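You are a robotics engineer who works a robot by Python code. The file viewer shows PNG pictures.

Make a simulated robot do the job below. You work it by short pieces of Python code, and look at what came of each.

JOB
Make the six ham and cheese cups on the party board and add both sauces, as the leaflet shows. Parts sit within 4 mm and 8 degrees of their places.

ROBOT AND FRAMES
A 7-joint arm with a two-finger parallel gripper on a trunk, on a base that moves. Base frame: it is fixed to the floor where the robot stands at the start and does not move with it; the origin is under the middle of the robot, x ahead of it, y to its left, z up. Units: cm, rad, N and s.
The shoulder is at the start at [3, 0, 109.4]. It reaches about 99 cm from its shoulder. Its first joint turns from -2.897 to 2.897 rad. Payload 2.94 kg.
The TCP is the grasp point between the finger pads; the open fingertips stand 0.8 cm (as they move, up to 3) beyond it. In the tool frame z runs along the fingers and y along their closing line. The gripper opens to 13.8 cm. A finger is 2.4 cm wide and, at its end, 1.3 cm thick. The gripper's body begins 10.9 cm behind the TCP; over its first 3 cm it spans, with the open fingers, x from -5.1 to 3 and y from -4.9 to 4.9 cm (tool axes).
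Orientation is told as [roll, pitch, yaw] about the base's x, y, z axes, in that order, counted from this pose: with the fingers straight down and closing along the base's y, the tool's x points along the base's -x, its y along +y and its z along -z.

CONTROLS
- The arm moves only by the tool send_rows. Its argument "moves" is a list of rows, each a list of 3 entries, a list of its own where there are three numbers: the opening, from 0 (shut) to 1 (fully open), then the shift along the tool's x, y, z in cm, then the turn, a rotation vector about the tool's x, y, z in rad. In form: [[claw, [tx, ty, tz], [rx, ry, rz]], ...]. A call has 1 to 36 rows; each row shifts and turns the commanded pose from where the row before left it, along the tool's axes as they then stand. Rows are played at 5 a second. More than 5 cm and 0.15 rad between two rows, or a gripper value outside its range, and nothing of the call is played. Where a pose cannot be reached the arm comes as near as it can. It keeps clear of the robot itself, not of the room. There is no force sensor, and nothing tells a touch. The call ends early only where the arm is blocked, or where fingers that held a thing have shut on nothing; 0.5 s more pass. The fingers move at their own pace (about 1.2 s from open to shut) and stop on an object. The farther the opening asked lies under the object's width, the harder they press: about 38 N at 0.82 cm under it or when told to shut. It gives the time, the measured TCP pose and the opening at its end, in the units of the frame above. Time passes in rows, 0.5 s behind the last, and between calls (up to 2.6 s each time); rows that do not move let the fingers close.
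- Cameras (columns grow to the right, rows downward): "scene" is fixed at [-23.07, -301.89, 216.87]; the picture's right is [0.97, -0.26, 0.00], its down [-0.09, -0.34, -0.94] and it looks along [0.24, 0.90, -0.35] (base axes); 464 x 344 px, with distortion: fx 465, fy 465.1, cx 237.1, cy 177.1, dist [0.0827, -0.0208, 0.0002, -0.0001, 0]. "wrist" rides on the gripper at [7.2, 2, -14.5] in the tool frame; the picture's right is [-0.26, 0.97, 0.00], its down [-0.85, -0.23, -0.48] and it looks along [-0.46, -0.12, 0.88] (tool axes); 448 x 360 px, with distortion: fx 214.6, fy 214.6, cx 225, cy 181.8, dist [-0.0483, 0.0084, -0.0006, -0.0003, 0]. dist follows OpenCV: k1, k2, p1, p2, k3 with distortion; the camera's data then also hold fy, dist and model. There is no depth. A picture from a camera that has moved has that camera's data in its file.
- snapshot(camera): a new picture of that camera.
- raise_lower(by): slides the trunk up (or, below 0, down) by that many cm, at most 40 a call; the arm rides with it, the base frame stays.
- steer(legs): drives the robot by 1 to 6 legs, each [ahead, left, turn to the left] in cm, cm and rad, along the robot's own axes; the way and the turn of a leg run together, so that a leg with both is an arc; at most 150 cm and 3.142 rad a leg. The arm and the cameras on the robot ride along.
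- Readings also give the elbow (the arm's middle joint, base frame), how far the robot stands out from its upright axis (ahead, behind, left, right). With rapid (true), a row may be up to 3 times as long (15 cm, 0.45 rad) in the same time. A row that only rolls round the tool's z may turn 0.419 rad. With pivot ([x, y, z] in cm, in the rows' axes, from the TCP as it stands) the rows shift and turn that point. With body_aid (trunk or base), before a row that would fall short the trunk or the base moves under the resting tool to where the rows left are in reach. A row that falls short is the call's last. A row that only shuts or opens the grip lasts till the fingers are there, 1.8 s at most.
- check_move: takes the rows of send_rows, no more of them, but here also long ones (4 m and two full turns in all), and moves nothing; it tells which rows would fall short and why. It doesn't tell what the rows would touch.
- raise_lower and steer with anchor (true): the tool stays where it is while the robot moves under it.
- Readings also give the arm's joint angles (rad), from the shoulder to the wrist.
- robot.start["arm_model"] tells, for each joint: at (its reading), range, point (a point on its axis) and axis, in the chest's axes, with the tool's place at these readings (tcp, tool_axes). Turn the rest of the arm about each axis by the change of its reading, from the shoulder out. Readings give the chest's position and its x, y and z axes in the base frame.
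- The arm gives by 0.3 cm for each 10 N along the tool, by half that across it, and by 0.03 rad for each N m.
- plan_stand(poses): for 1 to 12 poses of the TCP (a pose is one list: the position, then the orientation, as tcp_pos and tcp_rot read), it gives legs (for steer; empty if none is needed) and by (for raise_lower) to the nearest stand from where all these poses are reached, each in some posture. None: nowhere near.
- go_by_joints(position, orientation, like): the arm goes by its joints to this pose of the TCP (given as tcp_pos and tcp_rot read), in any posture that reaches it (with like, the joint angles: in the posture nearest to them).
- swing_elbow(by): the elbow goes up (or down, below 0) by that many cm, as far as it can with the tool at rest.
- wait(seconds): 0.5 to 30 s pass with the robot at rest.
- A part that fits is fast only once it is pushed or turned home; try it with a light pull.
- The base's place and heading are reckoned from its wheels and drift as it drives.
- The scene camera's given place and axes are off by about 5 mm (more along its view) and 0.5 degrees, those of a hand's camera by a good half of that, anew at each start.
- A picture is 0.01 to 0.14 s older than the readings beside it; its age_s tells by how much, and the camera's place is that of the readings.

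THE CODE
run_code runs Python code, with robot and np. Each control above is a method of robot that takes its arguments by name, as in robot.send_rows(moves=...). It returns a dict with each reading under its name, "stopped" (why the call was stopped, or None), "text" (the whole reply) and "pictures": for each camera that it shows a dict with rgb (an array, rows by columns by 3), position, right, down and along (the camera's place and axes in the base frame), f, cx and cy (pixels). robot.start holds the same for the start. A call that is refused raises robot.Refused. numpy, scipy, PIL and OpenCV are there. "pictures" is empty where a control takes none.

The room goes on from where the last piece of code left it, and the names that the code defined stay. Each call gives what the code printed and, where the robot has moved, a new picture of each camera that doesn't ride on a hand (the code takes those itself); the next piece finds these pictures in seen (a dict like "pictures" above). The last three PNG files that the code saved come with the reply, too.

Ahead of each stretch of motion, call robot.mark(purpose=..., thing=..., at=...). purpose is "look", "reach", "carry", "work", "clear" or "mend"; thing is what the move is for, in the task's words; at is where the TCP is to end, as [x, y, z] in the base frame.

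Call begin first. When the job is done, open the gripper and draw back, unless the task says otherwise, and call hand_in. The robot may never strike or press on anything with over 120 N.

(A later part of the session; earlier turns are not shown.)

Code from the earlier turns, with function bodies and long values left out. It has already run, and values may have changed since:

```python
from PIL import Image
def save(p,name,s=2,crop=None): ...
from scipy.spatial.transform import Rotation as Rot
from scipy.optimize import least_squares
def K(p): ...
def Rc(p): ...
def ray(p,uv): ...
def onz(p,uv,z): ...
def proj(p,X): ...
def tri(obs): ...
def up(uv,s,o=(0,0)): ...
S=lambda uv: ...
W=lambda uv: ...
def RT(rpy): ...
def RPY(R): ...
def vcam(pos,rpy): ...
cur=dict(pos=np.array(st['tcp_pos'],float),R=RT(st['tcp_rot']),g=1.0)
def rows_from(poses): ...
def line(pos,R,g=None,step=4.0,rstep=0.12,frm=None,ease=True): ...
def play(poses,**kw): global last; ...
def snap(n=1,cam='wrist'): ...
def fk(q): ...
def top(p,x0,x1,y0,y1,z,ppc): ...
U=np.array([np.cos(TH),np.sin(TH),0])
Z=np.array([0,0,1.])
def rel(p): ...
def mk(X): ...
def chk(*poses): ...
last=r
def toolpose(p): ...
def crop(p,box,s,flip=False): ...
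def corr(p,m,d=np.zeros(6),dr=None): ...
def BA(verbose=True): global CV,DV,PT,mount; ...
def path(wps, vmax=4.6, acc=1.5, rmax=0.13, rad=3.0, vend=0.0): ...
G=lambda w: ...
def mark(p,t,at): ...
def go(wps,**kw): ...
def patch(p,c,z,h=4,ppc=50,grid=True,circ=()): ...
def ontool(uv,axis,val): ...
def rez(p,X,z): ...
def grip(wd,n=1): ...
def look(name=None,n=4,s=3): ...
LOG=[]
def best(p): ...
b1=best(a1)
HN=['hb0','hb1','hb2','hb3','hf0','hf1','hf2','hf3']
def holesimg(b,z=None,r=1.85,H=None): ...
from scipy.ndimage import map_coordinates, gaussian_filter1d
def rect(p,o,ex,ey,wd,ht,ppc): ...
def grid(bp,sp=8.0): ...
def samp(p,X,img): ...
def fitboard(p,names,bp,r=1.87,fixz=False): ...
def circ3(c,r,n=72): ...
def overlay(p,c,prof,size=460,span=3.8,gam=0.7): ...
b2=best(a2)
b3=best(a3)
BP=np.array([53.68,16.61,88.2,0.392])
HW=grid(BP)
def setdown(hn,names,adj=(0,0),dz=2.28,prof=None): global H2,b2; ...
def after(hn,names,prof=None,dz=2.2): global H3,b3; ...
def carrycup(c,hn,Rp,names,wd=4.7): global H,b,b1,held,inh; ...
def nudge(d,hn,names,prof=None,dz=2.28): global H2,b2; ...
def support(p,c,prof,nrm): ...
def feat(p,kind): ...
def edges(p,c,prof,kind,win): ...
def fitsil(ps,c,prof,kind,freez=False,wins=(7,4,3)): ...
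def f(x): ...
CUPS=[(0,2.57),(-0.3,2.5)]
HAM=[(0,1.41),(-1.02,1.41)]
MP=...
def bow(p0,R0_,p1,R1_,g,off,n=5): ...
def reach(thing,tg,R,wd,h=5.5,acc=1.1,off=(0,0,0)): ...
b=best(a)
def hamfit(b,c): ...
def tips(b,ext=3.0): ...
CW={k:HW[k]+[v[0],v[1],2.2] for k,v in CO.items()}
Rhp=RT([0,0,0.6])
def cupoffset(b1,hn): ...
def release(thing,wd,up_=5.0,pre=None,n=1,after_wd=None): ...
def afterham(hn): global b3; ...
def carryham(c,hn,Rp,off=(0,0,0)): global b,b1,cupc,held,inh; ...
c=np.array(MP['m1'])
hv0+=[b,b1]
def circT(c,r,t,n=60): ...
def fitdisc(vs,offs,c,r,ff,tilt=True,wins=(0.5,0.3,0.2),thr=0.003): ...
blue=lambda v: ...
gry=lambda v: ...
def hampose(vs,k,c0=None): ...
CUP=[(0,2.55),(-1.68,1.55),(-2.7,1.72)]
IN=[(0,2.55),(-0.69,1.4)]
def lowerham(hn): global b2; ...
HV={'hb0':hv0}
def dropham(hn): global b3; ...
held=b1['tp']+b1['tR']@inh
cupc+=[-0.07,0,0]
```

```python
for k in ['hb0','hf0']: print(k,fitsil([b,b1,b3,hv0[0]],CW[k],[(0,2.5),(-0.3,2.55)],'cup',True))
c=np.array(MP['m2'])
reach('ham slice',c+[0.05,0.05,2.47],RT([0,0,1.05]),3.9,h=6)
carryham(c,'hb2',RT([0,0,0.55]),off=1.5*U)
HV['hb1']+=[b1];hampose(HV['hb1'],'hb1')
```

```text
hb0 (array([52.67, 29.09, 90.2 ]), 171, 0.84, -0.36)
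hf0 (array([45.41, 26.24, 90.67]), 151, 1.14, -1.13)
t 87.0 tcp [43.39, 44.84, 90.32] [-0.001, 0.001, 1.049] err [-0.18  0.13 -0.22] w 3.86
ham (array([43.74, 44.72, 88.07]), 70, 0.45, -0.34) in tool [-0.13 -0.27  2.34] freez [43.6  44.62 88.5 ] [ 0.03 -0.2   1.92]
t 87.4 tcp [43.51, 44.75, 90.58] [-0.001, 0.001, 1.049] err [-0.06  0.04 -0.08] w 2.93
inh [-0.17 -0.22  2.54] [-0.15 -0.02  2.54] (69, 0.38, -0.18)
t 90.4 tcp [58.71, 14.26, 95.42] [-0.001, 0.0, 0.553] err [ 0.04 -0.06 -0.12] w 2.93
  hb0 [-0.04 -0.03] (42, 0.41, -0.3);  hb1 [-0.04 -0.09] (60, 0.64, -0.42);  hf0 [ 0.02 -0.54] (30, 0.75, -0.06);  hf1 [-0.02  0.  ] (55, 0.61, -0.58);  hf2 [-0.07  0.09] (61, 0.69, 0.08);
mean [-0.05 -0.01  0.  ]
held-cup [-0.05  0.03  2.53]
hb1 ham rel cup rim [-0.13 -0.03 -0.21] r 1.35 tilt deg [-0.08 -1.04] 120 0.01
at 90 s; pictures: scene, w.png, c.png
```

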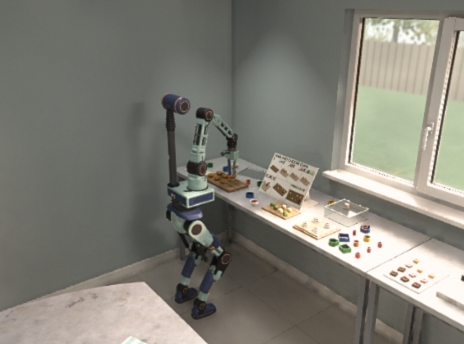

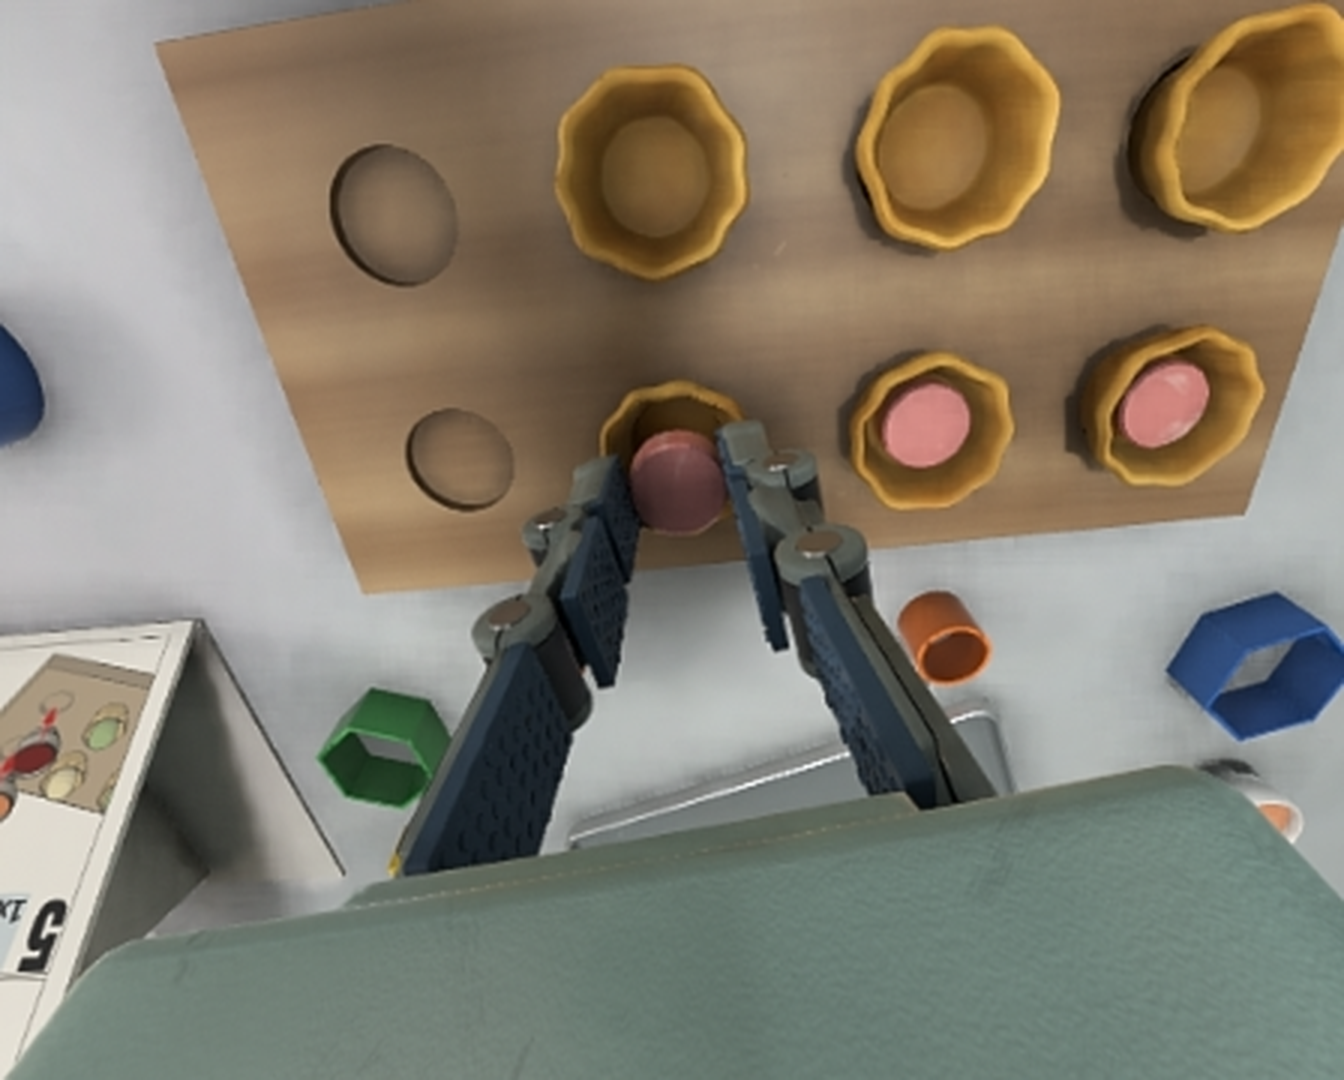

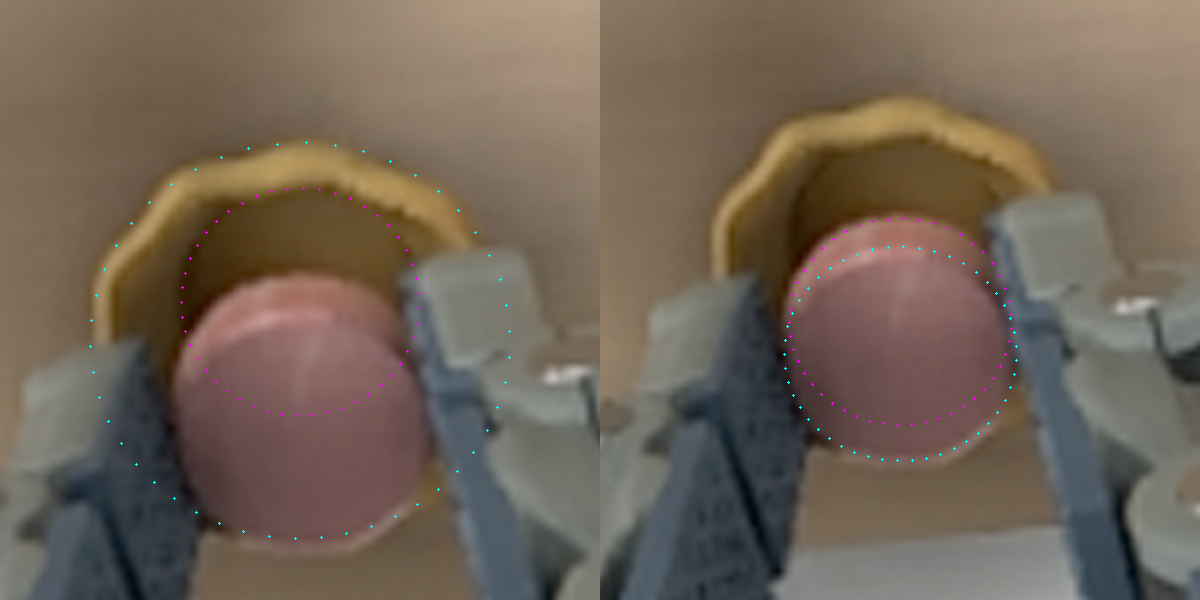

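```python
hampose([hv0[0],hv0[2],b3,b1],'hb0');hampose([hv0[0],hv0[2]],'hb0')
vs=[hv0[0],hv0[2],b3,b1]
def boardedges(p,bp=BP):
    # board outline fit (top edges whose side faces are hidden)
    a=p['rgb'].astype(float)+2;F=(a[...,0]-a[...,2])/(a[...,0]+a[...,2]);bp=np.array(bp,float);Bl=a[...,2]
    E=[]
    u=np.array([np.cos(bp[3]),np.sin(bp[3]),0]);v=np.array([-u[1],u[0],0])
    for i,(n,t,h,l) in enumerate([(u,v,HU,HV_),(-u,v,HU,HV_),(v,u,HV_,HU),(-v,u,HV_,HU)]):
        if (p['position']-bp[:3])@n>h-0.3: continue
        for s_ in np.arange(-l+0.7,l-0.5,0.7):
            X=bp[:3]+t*s_+n*(h+np.arange(-.6,.6,.01))[:,None];val,m=samp(p,X,F);bl,_=samp(p,X,Bl)
            if m.min()<2 or m[:,0].max()>445 or m[:,1].max()>357: continue
            if val[:15].min()>0.15 and val[:15].max()<0.36 and abs(val[-15:]).max()<0.06 and bl[-10]>bl[10]+25: E.append((i,m[gaussian_filter1d(bl,3,order=1,mode='nearest').argmax()]))
    return np.array([e_[0] for e_ in E]),np.array([e_[1] for e_ in E])
HU,HV_=9.15,17.5
for v in [CV['w3']]+vs:
    bp=fitboard(v,HN if v is CV['w3'] else ['hb3','hf3'],BP,fixz=v is not CV['w3'])
    ii,uv=boardedges(v);X=onz(v,uv,bp[2])-bp[:3];u=np.array([np.cos(bp[3]),np.sin(bp[3]),0]);w_=np.array([-u[1],u[0],0])
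    print([(round(float(np.median(X[ii==i]@n)),2),int((ii==i).sum())) if (ii==i).any() else None for i,n in enumerate([u,-u,w_,-w_])])
x,n,m=fitdisc(vs,[0*U]*4,CW['hb0']-[0,0,.5],1.38,blue,thr=0.008);print(x,m)
x,n,m=fitdisc([b3,b1],[0*U]*4,CW['hb1']-[0,0,.5],1.38,blue,thr=0.008);print(x,m)
for k in ['hf0','hf1','hf2']:
    x,n,m=fitdisc(vs,[0*U]*4,CW[k]-[0,0,1.7],1.55,gry,False,(0.25,0.2),0.002);print(k,x,n,m)
Image.fromarray(np.vstack([np.hstack([overlay(v,CW[k],IN,460,3.2) for v,k in l]) for l in [[(hv0[2],'hb0'),(b1,'hb1'),(b1,'hb0')],[(b,'hb0'),(b,'hb1'),(b1,'hf1')]]])).save('d.png')
```

```text
hb0 ham rel cup rim [ 0.    0.1  -0.45] r 1.36 tilt deg [ 5.15 -2.1 ] 234 0.02
hb0 ham rel cup rim [-0.04  0.07 -0.31] r 1.35 tilt deg [ 0.87 -2.37] 120 0.01
board [53.542, 16.572, 88.126, 0.394] r 1.986 n 343 mad 0.019
[(9.19, 40), (9.25, 32), (17.52, 24), (17.53, 25)]
board [53.619, 16.524, 88.2, 0.395] r 1.987 n 37 mad 0.013
[(9.26, 39), (9.2, 8), (17.59, 18), None]
board [53.705, 16.599, 88.2, 0.391] r 1.966 n 52 mad 0.011
[(9.18, 37), None, (17.51, 23), (17.49, 15)]
board [53.702, 16.406, 88.2, 0.392] r 1.972 n 51 mad 0.01
[(9.22, 33), (9.25, 7), (17.59, 24), (17.53, 19)]
board [53.676, 16.637, 88.2, 0.391] r 1.967 n 59 mad 0.01
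[(9.18, 36), (9.21, 3), (17.49, 11), (17.5, 25)]
[52.67 29.18 89.69  1.37  0.06 -0.04] 0.02998347139867441
[55.56 21.69 90.23  1.35  0.   -0.02] 0.011084954899527322
hf0 [45.4  26.29 88.53  1.57  0.   -0.  ] 233 0.03739067920533046
hf1 [48.27 18.83 88.7   1.55  0.   -0.  ] 241 0.03056387995650045
hf2 [51.33 11.41 88.63  1.55  0.    0.  ] 224 0.030511859133670383
at 90 s; pictures: d.png
```

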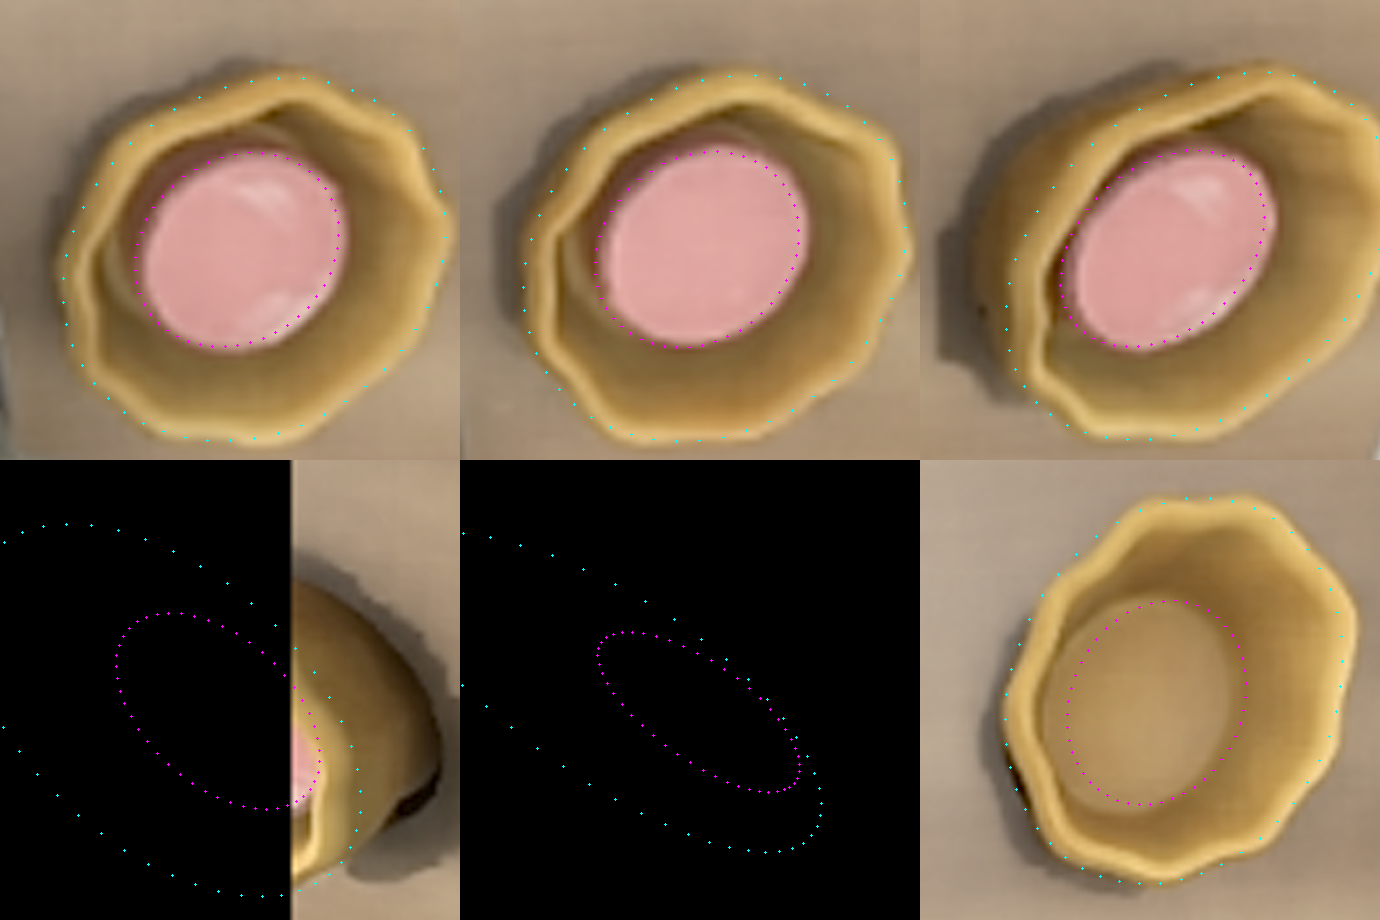

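```python
def lowerham(hn):
    global b2
    d=cupc-held;d[2]=(90.7+2.95)-cur['pos'][2];print('d',d)
    p0=cur['pos'].copy();go([(p0+d*[1,1,0.55],cur['R'],cur['g']),(p0+d,cur['R'],cur['g'])],acc=0.5)
    b2=best(look());hd=b2['tp']+b2['tR']@inh;cc=CW[hn]+cupoffset(b2,hn);print('held-cup',hd-cc,'tip z',b2['tp'][2]-2.95)
    return hd-cc
dropham('hb2')
HAM=[(0.1,1.38),(0,1.43),(-1.1,1.43)]
c=np.array(MP['m3'])
reach('ham slice',c+[0.05,0.05,2.5],RT([0,0,0.8]),3.9,h=6,off=1.5*U)
carryham(c,'hf0',RT([0,0,0.6]))
```

```text
d [ 0.05 -0.03 -1.89]
t 91.5 tcp [58.84, 14.2, 93.9] [-0.001, -0.003, 0.554] err [ 0.12 -0.08  0.25] w 2.93
  hb0 [-0.04 -0.1 ] (38, 0.36, -0.24);  hb1 [-0.02 -0.15] (61, 0.74, -0.15);  hf1 [ 0.04 -0.05] (44, 0.52, -0.25);  hf2 [-0.04  0.06] (61, 1.02, 0.4);
mean [-0.02 -0.05  0.  ]
held-cup [0.01 0.02 0.83] tip z 90.8140867192669
t 93.4 tcp [58.76, 14.28, 96.95] [-0.001, -0.003, 0.554] err [ 0.04 -0.   -0.2 ] w 3.93
t 96.7 tcp [36.2, 46.13, 90.59] [0.003, 0.003, 0.797] err [-0.02 -0.05  0.02] w 3.93
ham (array([36.16, 46.38, 88.07]), 72, 0.35, -0.01) in tool [-0.14  0.18  2.54] freez [36.16 46.38 88.08] [-0.14  0.18  2.53]
t 97.5 tcp [36.2, 46.13, 90.58] [0.004, 0.003, 0.797] err [-0.02 -0.05  0.01] w 2.88
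inh [-0.14  0.18  2.53] [-0.1  -0.02  2.53] (69, 0.3, 0.21)
t 100.0 tcp [45.39, 26.38, 95.46] [-0.001, 0.003, 0.597] err [ 0.08  0.14 -0.07] w 2.88
  hb0 [-0.2  -0.07] (47, 0.66, -0.56);  hb2 [ 0.08 -0.04] (43, 0.52, -0.33);  hf1 [-0.12  0.09] (61, 0.46, -0.14);  hf2 [-0.05 -0.05] (48, 0.56, -0.4);
mean [-0.13  0.02  0.  ]
held-cup [0.08 0.11 2.53]
at 100 s; pictures: scene, d.png, w.png, c.png
```

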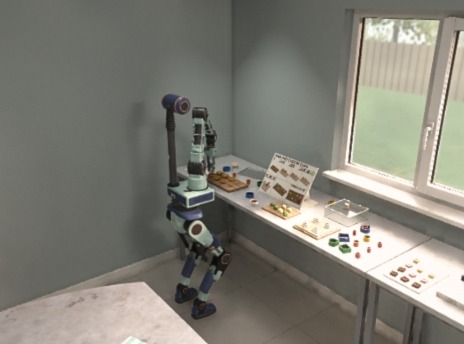

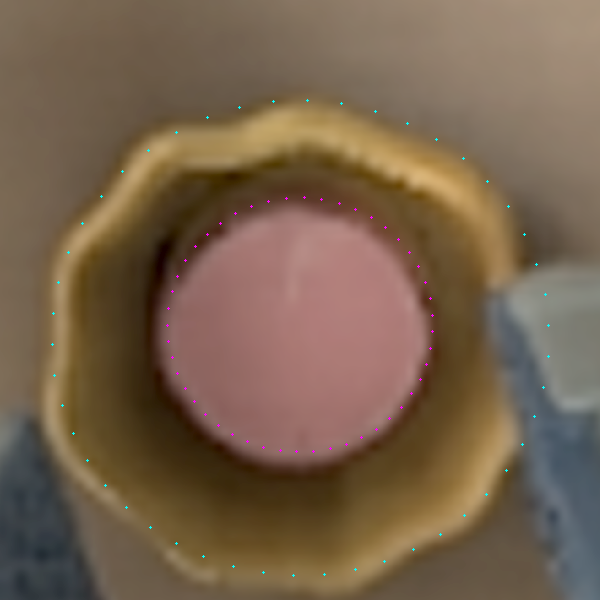

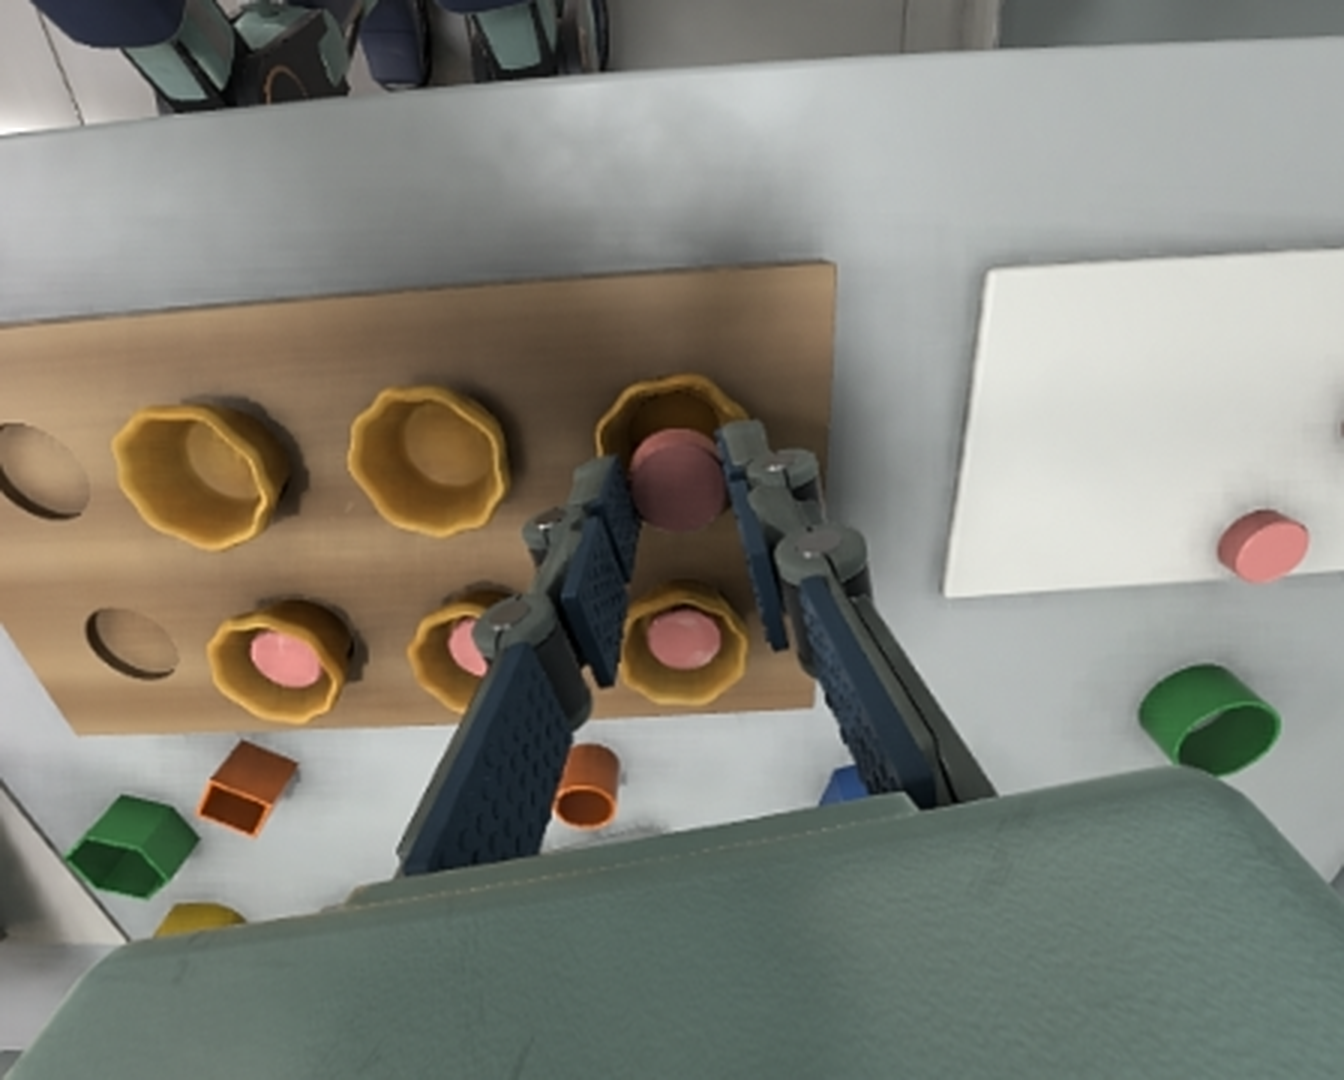

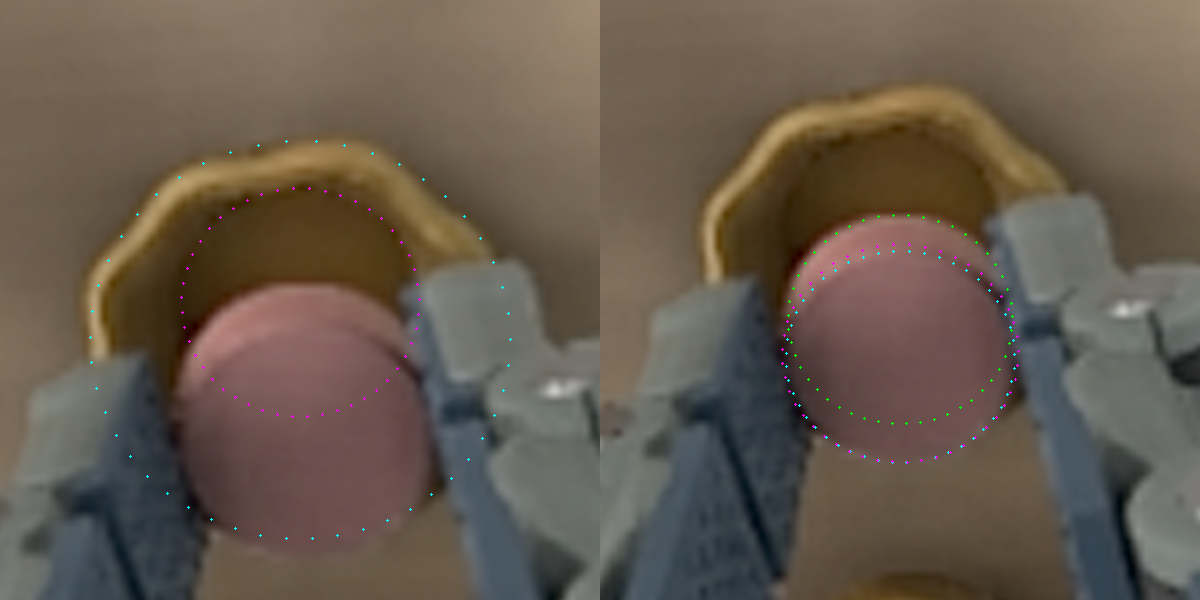

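```python
def lowerham(hn):
    global b2
    d=cupc-held;d[2]=93.9-cur['pos'][2];print('d',d)
    p0=cur['pos'].copy();go([(p0+d*[1,1,0.55],cur['R'],cur['g']),(p0+d,cur['R'],cur['g'])],acc=0.5)
    b2=best(look());hd=b2['tp']+b2['tR']@inh;cc=CW[hn]+cupoffset(b2,hn);print('held-cup',hd-cc,'tip z',b2['tp'][2]-2.95)
    return hd-cc
def dropham(hn):
    global b3
    e_=lowerham(hn);assert np.linalg.norm(e_[:2])<0.4
    pre=np.r_[-0.7*e_[:2],0] if np.linalg.norm(e_[:2])>0.17 else None
    release('ham slice',3.9,3.3,pre=pre,n=2)
    b3=best(look('w'));HV[hn]=[b3]
    Image.fromarray(overlay(b3,fitsil([b3],CW[hn],CUPS,'cup')[0],IN,600,3.2)).save('d.png')
IN=[(0,2.55),(-0.5,1.37)]
for k in ['m4','m5']:
    try: print(k,fitsil([b],MP[k],HAM,'ham'))
    except Exception as ex: print(k,'hidden')
dropham('hf0')
c=np.array(MP['m5'])+[0,0.25,0]
reach('ham slice',c+[0,0,2.55],RT([0,0,0.75]),3.9,h=6)
carryham(c,'hf1',RT([0,0,0.6]),off=2.5*U)
```

```text
m4 (array([42.12, 50.93, 88.07]), 71, 0.29, 0.29)
m5 (array([35.99, 51.82, 88.07]), 21, 0.2, 0.0)
d [-0.08 -0.11 -1.63]
t 101.0 tcp [45.31, 26.07, 93.8] [-0.002, 0.003, 0.599] err [ 0.08 -0.06 -0.1 ] w 2.88
  hb0 [-0.3  -0.13] (47, 0.68, -0.44);  hb2 [-0.14 -0.02] (45, 0.53, -0.48);  hf1 [-0.16  0.09] (51, 0.46, -0.34);  hf2 [-0.09 -0.01] (48, 0.44, -0.16);
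mean [-0.21 -0.02  0.  ]
held-cup [ 0.07 -0.13  0.92] tip z 90.8956538735447
t 102.6 tcp [45.22, 25.98, 97.18] [-0.001, 0.001, 0.599] err [-0.01 -0.15 -0.02] w 3.91
t 105.6 tcp [36.01, 51.87, 90.45] [0.004, 0.002, 0.749] err [ 0.03 -0.01 -0.17] w 3.91
ham (array([35.93, 51.87, 88.07]), 54, 0.31, 0.05) in tool [0.04 0.01 2.46] freez [35.94 51.88 88.03] [0.02 0.01 2.5 ]
t 106.3 tcp [36.01, 51.87, 90.45] [0.004, 0.002, 0.749] err [ 0.03 -0.01 -0.17] w 2.91
inh [0.04 0.01 2.45] [ 0.06 -0.03  2.45] (52, 0.29, 0.19)
t 109.4 tcp [48.21, 18.85, 95.45] [0.0, 0.007, 0.603] err [-0.06 -0.04 -0.  ] w 2.91
  hb1 [-0.18 -0.11] (42, 0.58, -0.45);  hf0 [-0.17 -0.15] (60, 0.8, -0.75);  hf2 [-0.23  0.01] (58, 0.55, -0.24);
mean [-0.19 -0.08  0.  ]
held-cup [0.02 0.09 2.54]
at 109 s; pictures: scene, d.png, w.png, c.png
```

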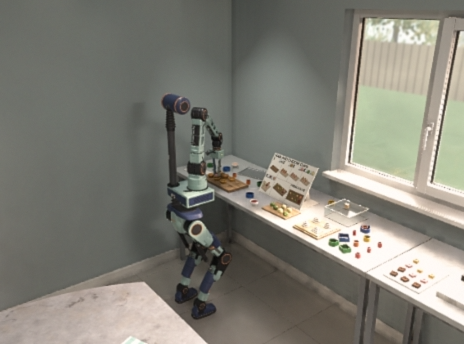

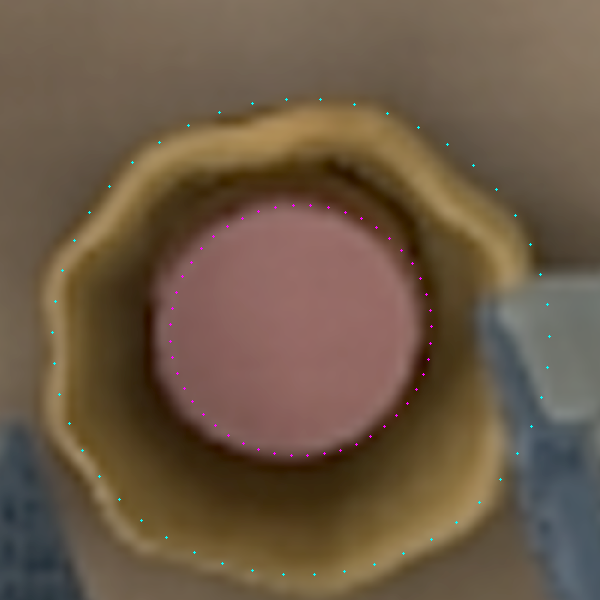

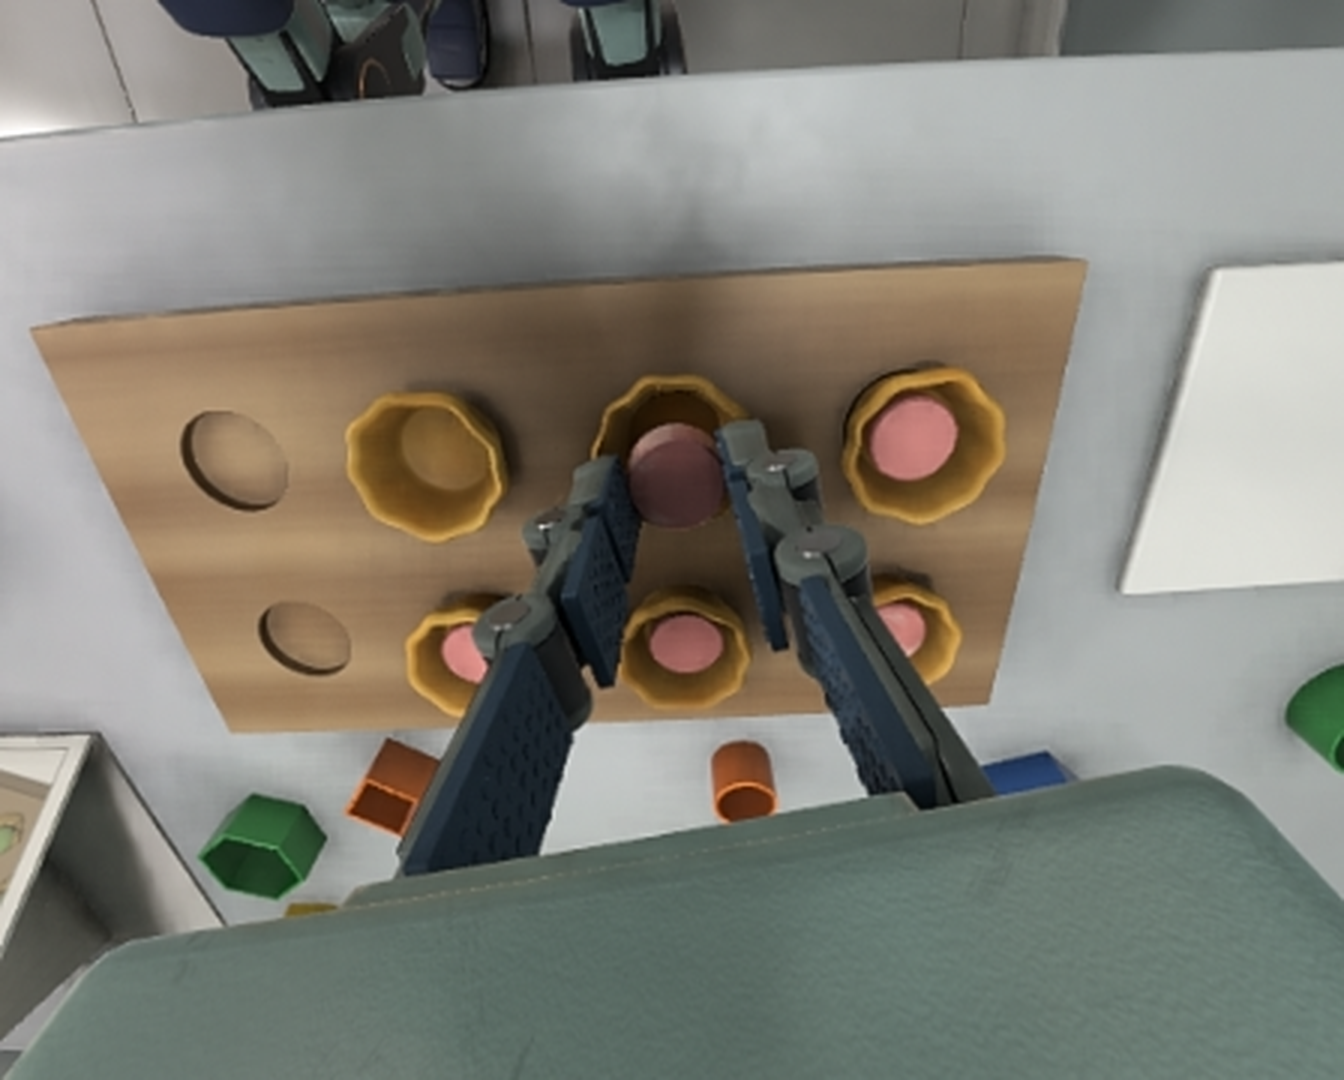

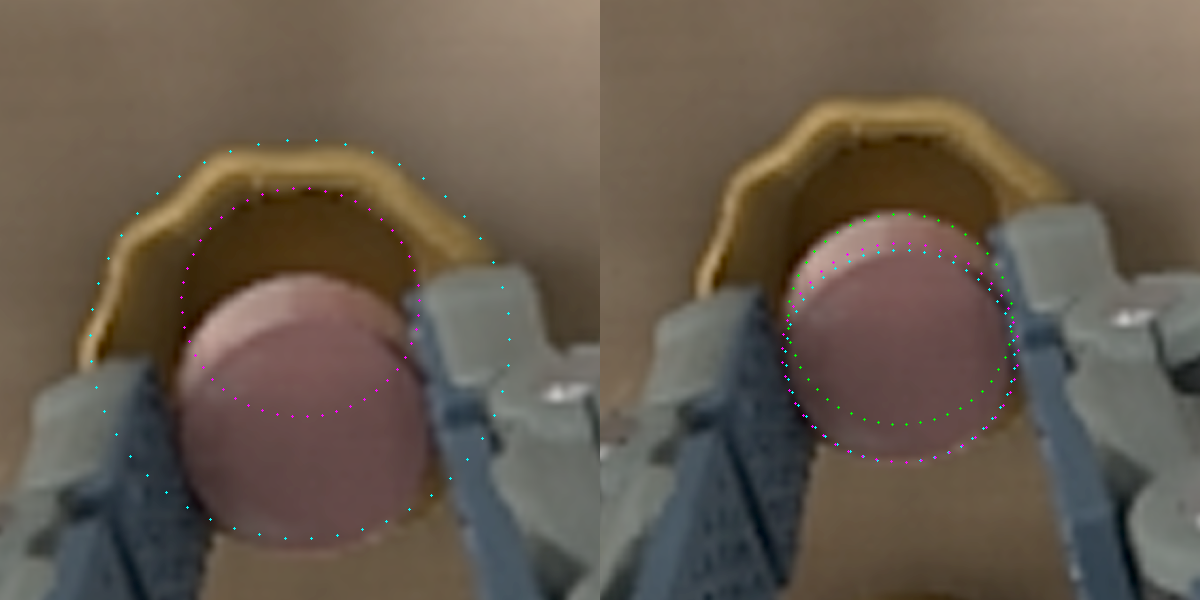

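```python
cupc+=[0.02,0.05,0]
dropham('hf1')
c=np.array([42.12,50.93,88.07])
reach('ham slice',c+[0,0,2.55],RT([0,0,0.75]),3.9,h=6,off=2*U)
carryham(c,'hf2',RT([0,0,0.5]),off=2.5*U)
```

```text
d [-0.   -0.04 -1.55]
t 110.4 tcp [48.22, 18.69, 93.93] [0.0, 0.009, 0.603] err [-0.05 -0.16  0.03] w 2.91
  hb1 [-0.1  -0.09] (44, 0.61, -0.47);  hf0 [-0.13 -0.07] (63, 0.74, -0.55);  hf2 [-0.21  0.1 ] (57, 0.58, -0.21);
mean [-0.15 -0.01  0.  ]
held-cup [-0.04 -0.07  1.02] tip z 90.92112086047432
t 112.3 tcp [48.43, 18.79, 97.12] [0.0, 0.007, 0.603] err [ 0.16 -0.06 -0.08] w 3.9
t 115.5 tcp [42.13, 51.03, 90.42] [-0.001, 0.002, 0.743] err [ 0.01  0.1  -0.2 ] w 3.9
ham (array([42.15, 50.95, 88.07]), 66, 0.21, 0.11) in tool [ 0.02 -0.06  2.45] freez [42.19 50.96 87.96] [-0.02 -0.08  2.55]
t 116.2 tcp [42.12, 51.03, 90.44] [-0.001, 0.002, 0.748] err [ 0.    0.1  -0.18] w 2.93
inh [-0.   -0.09  2.48] [ 0.02 -0.02  2.48] (67, 0.31, 0.21)
t 119.4 tcp [51.41, 11.37, 95.29] [0.004, 0.005, 0.502] err [ 0.04 -0.04 -0.19] w 2.93
  hb0 [-0.14 -0.17] (48, 0.79, -0.66);  hb1 [-0.16 -0.07] (33, 0.4, -0.15);  hb2 [-0.3 -0.1] (41, 0.86, -0.85);  hf0 [-0.12 -0.05] (45, 0.7, -0.7);  hf1 [-0.11 -0.16] (58, 0.44, -0.05);
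mean [-0.17 -0.13  0.  ]
held-cup [0.08 0.15 2.49]
at 119 s; pictures: scene, d.png, w.png, c.png
```

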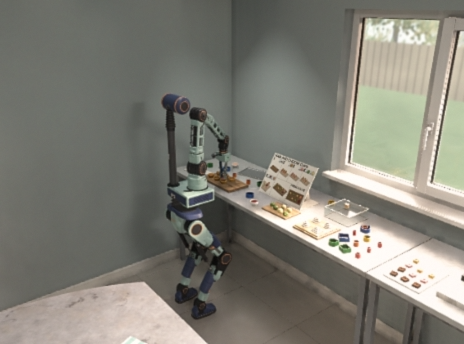

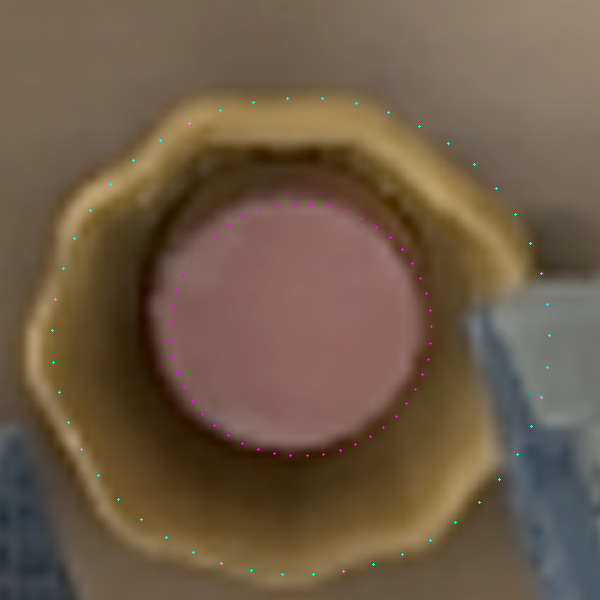

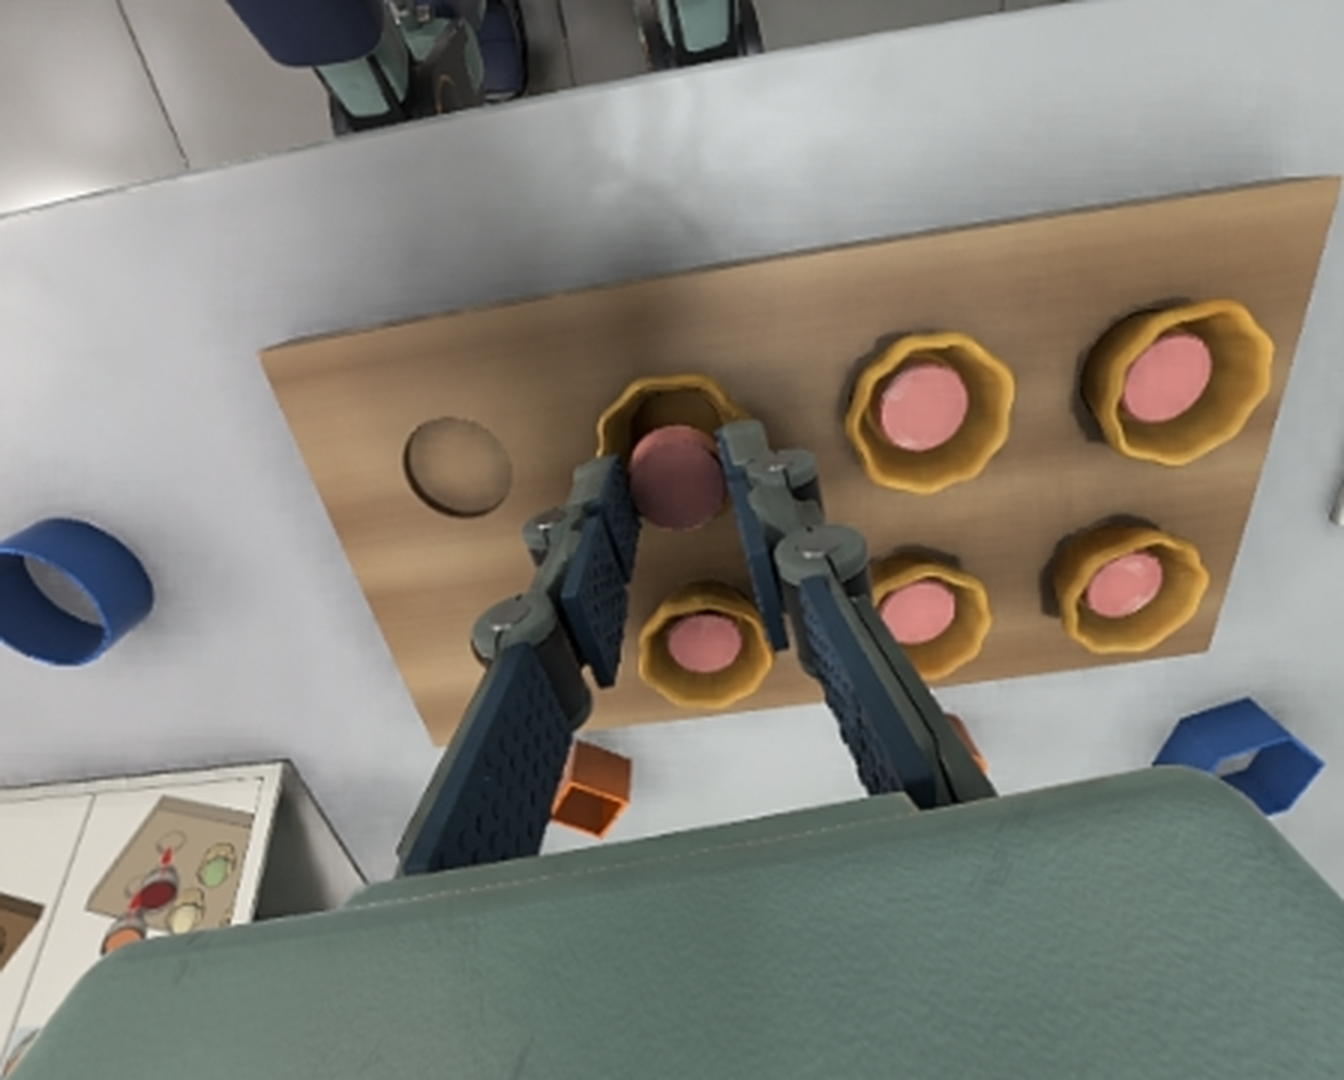

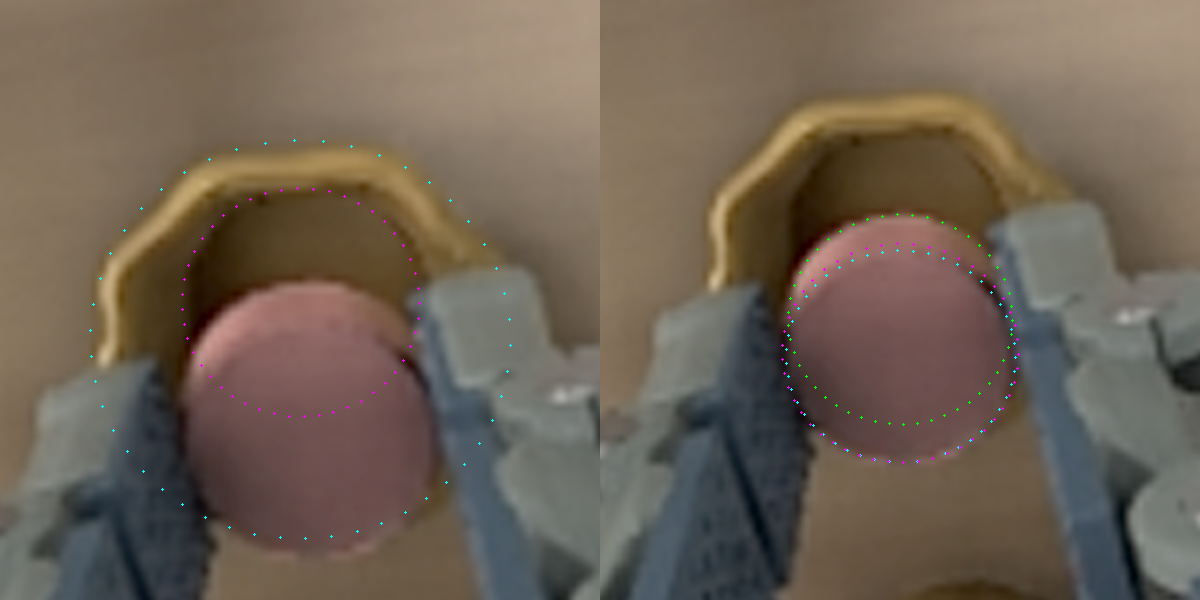

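```python
cupc+=[0.05,0.13,0];CW['hf2']+=[0.03,0.06,0]
dropham('hf2')
HU,HV_=9.2,17.5
def holeedges(p,names,bp,r=1.96,win=0.3):
    gray=gry(p);rgb=p['rgb'].astype(float); br=rgb[...,2]/(rgb[...,0]+1);E=[];Hh=grid(bp)
    for k in names:
        an=np.linspace(0,2*np.pi,48,endpoint=False);rs=np.arange(r-win,r+win,0.01)
        X=Hh[k]+np.stack([np.cos(an),np.sin(an),0*an],-1)[:,None]*rs[None,:,None]
        v,m=samp(p,X,gray);d=gaussian_filter1d(v,2,axis=1,order=1,mode='nearest');j=d.argmax(1);bq,_=samp(p,X,br)
        for i in range(48):
            uv=m[i,j[i]]
            if 3<j[i]<len(rs)-4 and d[i,j[i]]>0.004 and 2<uv[0]<445 and 2<uv[1]<357 and bq[i].min()>0.42 and bq[i].max()<0.85: E.append((k,uv))
    return E
def register(p,names=('hb3','hf3'),vb=False):
    ii,uv=boardedges(p);E=holeedges(p,names,BP)
    u=np.array([np.cos(BP[3]),np.sin(BP[3]),0]);v=np.array([-u[1],u[0],0]);N=np.array([u,-u,v,-v]);Hs=np.array([HU,HU,HV_,HV_])
    d1=ray(p,uv) if len(ii) else np.zeros((0,3));d2=ray(p,np.array([e_[1] for e_ in E])) if E else np.zeros((0,3));hc=np.array([HW[e_[0]] for e_ in E]).reshape(-1,3);ii=ii.astype(int)
    def f(x):
        Q=Rot.from_rotvec(x[3:]).as_matrix();o=p['position']+x[:3]
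        hit=lambda d: o+(d@Q.T)*((BP[2]-o[2])/(d@Q.T)[:,2])[:,None]
        return np.r_[(((hit(d1)-BP[:3])*N[ii]).sum(1)-Hs[ii])/0.05,(np.linalg.norm(hit(d2)-hc,axis=1)-1.96)/0.05,x[:3]/0.15,x[3:]/0.003]
    s_=least_squares(f,np.zeros(6),loss='soft_l1',x_scale=[1,1,1,.03,.03,.03]);x=s_.x;Q=Rot.from_rotvec(x[3:]).as_matrix()
    c=dict(p);c.update(position=p['position']+x[:3],right=Q@p['right'],down=Q@p['down'],along=Q@p['along'],tR=Q@p['tR'],tp=p['position']+x[:3]+Q@(p['tp']-p['position']))
    if vb: print('reg dtcp',c['tp']-p['tp'],x[3:]*1000,len(ii),len(E))
    return c
over=[p for p in LOG if np.linalg.norm(p['cmd'][0][:2]-BP[:2])<14]
RV=[register(best(p),vb=False) for p in over[-18:]]
order=['hb0','hb1','hb2','hf0','hf1','hf2']
def clearview(v,k):
    q=proj(v,circ3(CW[k]-[0,0,.5],1.0,16))
    if q.min()<8 or q[:,0].max()>440: return False
    px=v['rgb'][q[:,1].round().astype(int),q[:,0].round().astype(int)].astype(float)
    return ((px[:,0]>1.25*px[:,1])&(px[:,2]>0.85*px[:,1])).all()
HP={}
for i,k in enumerate(order):
    vs=[v for v in RV[3*i+2:] if clearview(v,k)]
    x,n,m=fitdisc(vs,[0*U]*len(vs),CW[k]-[0,0,.5],1.37,blue,thr=0.008);HP[k]=x[:3]
    print(k,len(vs),'ham rel hole',x[:3]-HW[k],'r %.2f'%x[3],np.degrees(x[4:]),round(m,3))
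    vs=[v for j,v in enumerate(RV) if j//3!=i and j>3*i] or RV[-1:]
    r_=fitsil(vs,CW[k],[(0.2,2.42),(0,2.53),(-0.3,2.48)],'cup',len(vs)>3);print('   cup',r_[0]-HW[k],r_[1:])
```

```text
d [-0.03 -0.02 -1.58]
t 121.1 tcp [51.23, 11.43, 93.84] [0.002, 0.003, 0.502] err [-0.11  0.04 -0.06] w 2.93
  hb0 [-0.08 -0.03] (41, 0.52, -0.52);  hb1 [-0.13 -0.05] (31, 0.52, -0.19);  hb2 [-0.06 -0.07] (36, 0.98, -0.44);  hf0 [-0.1  -0.01] (44, 0.83, -0.83);  hf1 [-0.11 -0.11] (55, 0.58, -0.25);
mean [-0.1  -0.08  0.  ]
held-cup [-0.09  0.06  0.98] tip z 90.91647379334518
t 122.8 tcp [51.24, 11.29, 97.14] [0.001, 0.0, 0.502] err [-0.1  -0.1  -0.06] w 3.93
hb0 13 ham rel hole [-0.09 -0.06  1.55] r 1.38 [-0.28 -0.31] 0.02
   cup [-0.2  -0.25  2.23] (618, 0.67, -0.43)
hb1 9 ham rel hole [-0.15  0.05  1.56] r 1.38 [-0.11  0.95] 0.019
   cup [-0.21 -0.1   2.25] (455, 0.69, -0.46)
hb2 7 ham rel hole [ 0.06 -0.12  1.53] r 1.39 [0.34 0.5 ] 0.017
   cup [-0.13 -0.13  2.18] (317, 0.65, -0.47)
hf0 7 ham rel hole [ 0.   -0.01  1.57] r 1.39 [-1.13 -0.02] 0.01
   cup [-0.08 -0.2   2.55] (310, 0.62, -0.3)
hf1 4 ham rel hole [-0.21  0.04  1.56] r 1.37 [1.2  0.29] 0.011
   cup [-0.25 -0.1   2.2 ] (167, 0.48, -0.41)
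hf2 1 ham rel hole [-7.39 -1.74 23.45] r 0.00 [-0.73  1.66] 0.0
   cup [-0.2   0.07  2.2 ] (40, 0.75, -0.4)
at 123 s; pictures: scene, w.png, d.png
```

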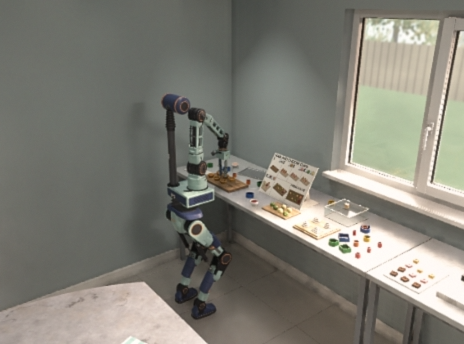

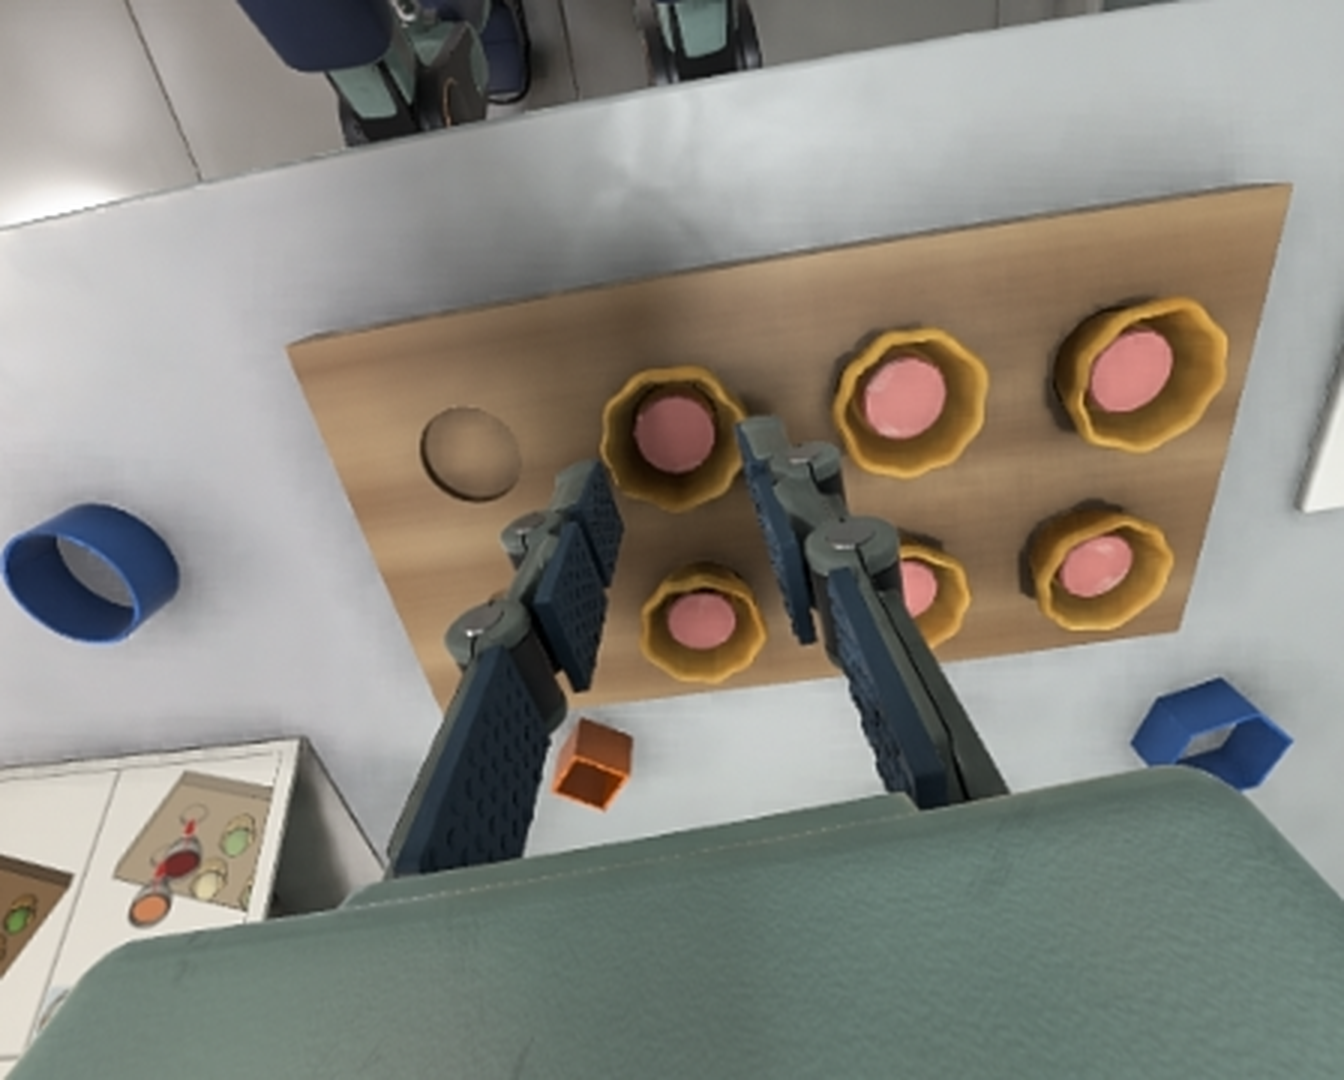

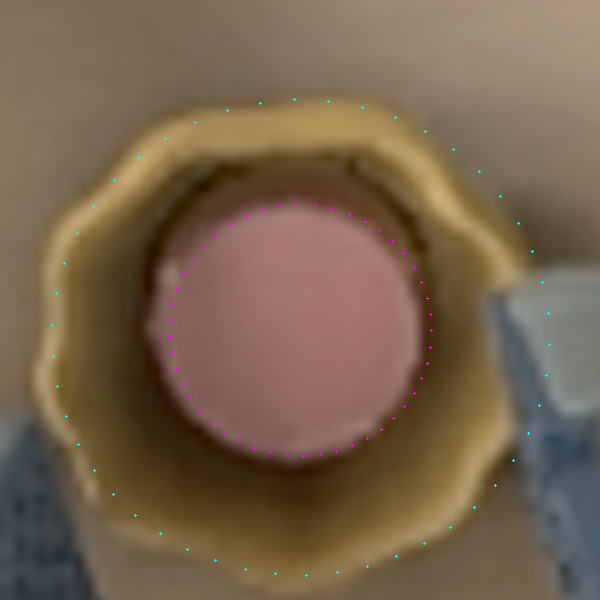

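```python
HP['hf2']=HW['hf2']+[-0.12,-0.03,1.55]
Rb=RT([0,0,-0.6])
tg=np.array([73.8,-34.3,90.8])
mark('reach','green cheese ball',tg)
r=go(bow(cur['pos'],cur['R'],tg+[0,0,6],Rb,G(4.7),3*U+0.7*Z,6),acc=1.2);print(r['joint angles'])
bv1=best(look('w'))
```

```text
t 126.3 tcp [73.76, -34.29, 96.66] [0.001, -0.001, -0.594] err [-0.04  0.01 -0.14] w 4.72
[0.485, 0.606, -0.635, 1.581, 0.393, 1.086, -0.234]
at 126 s; pictures: scene, w.png
```

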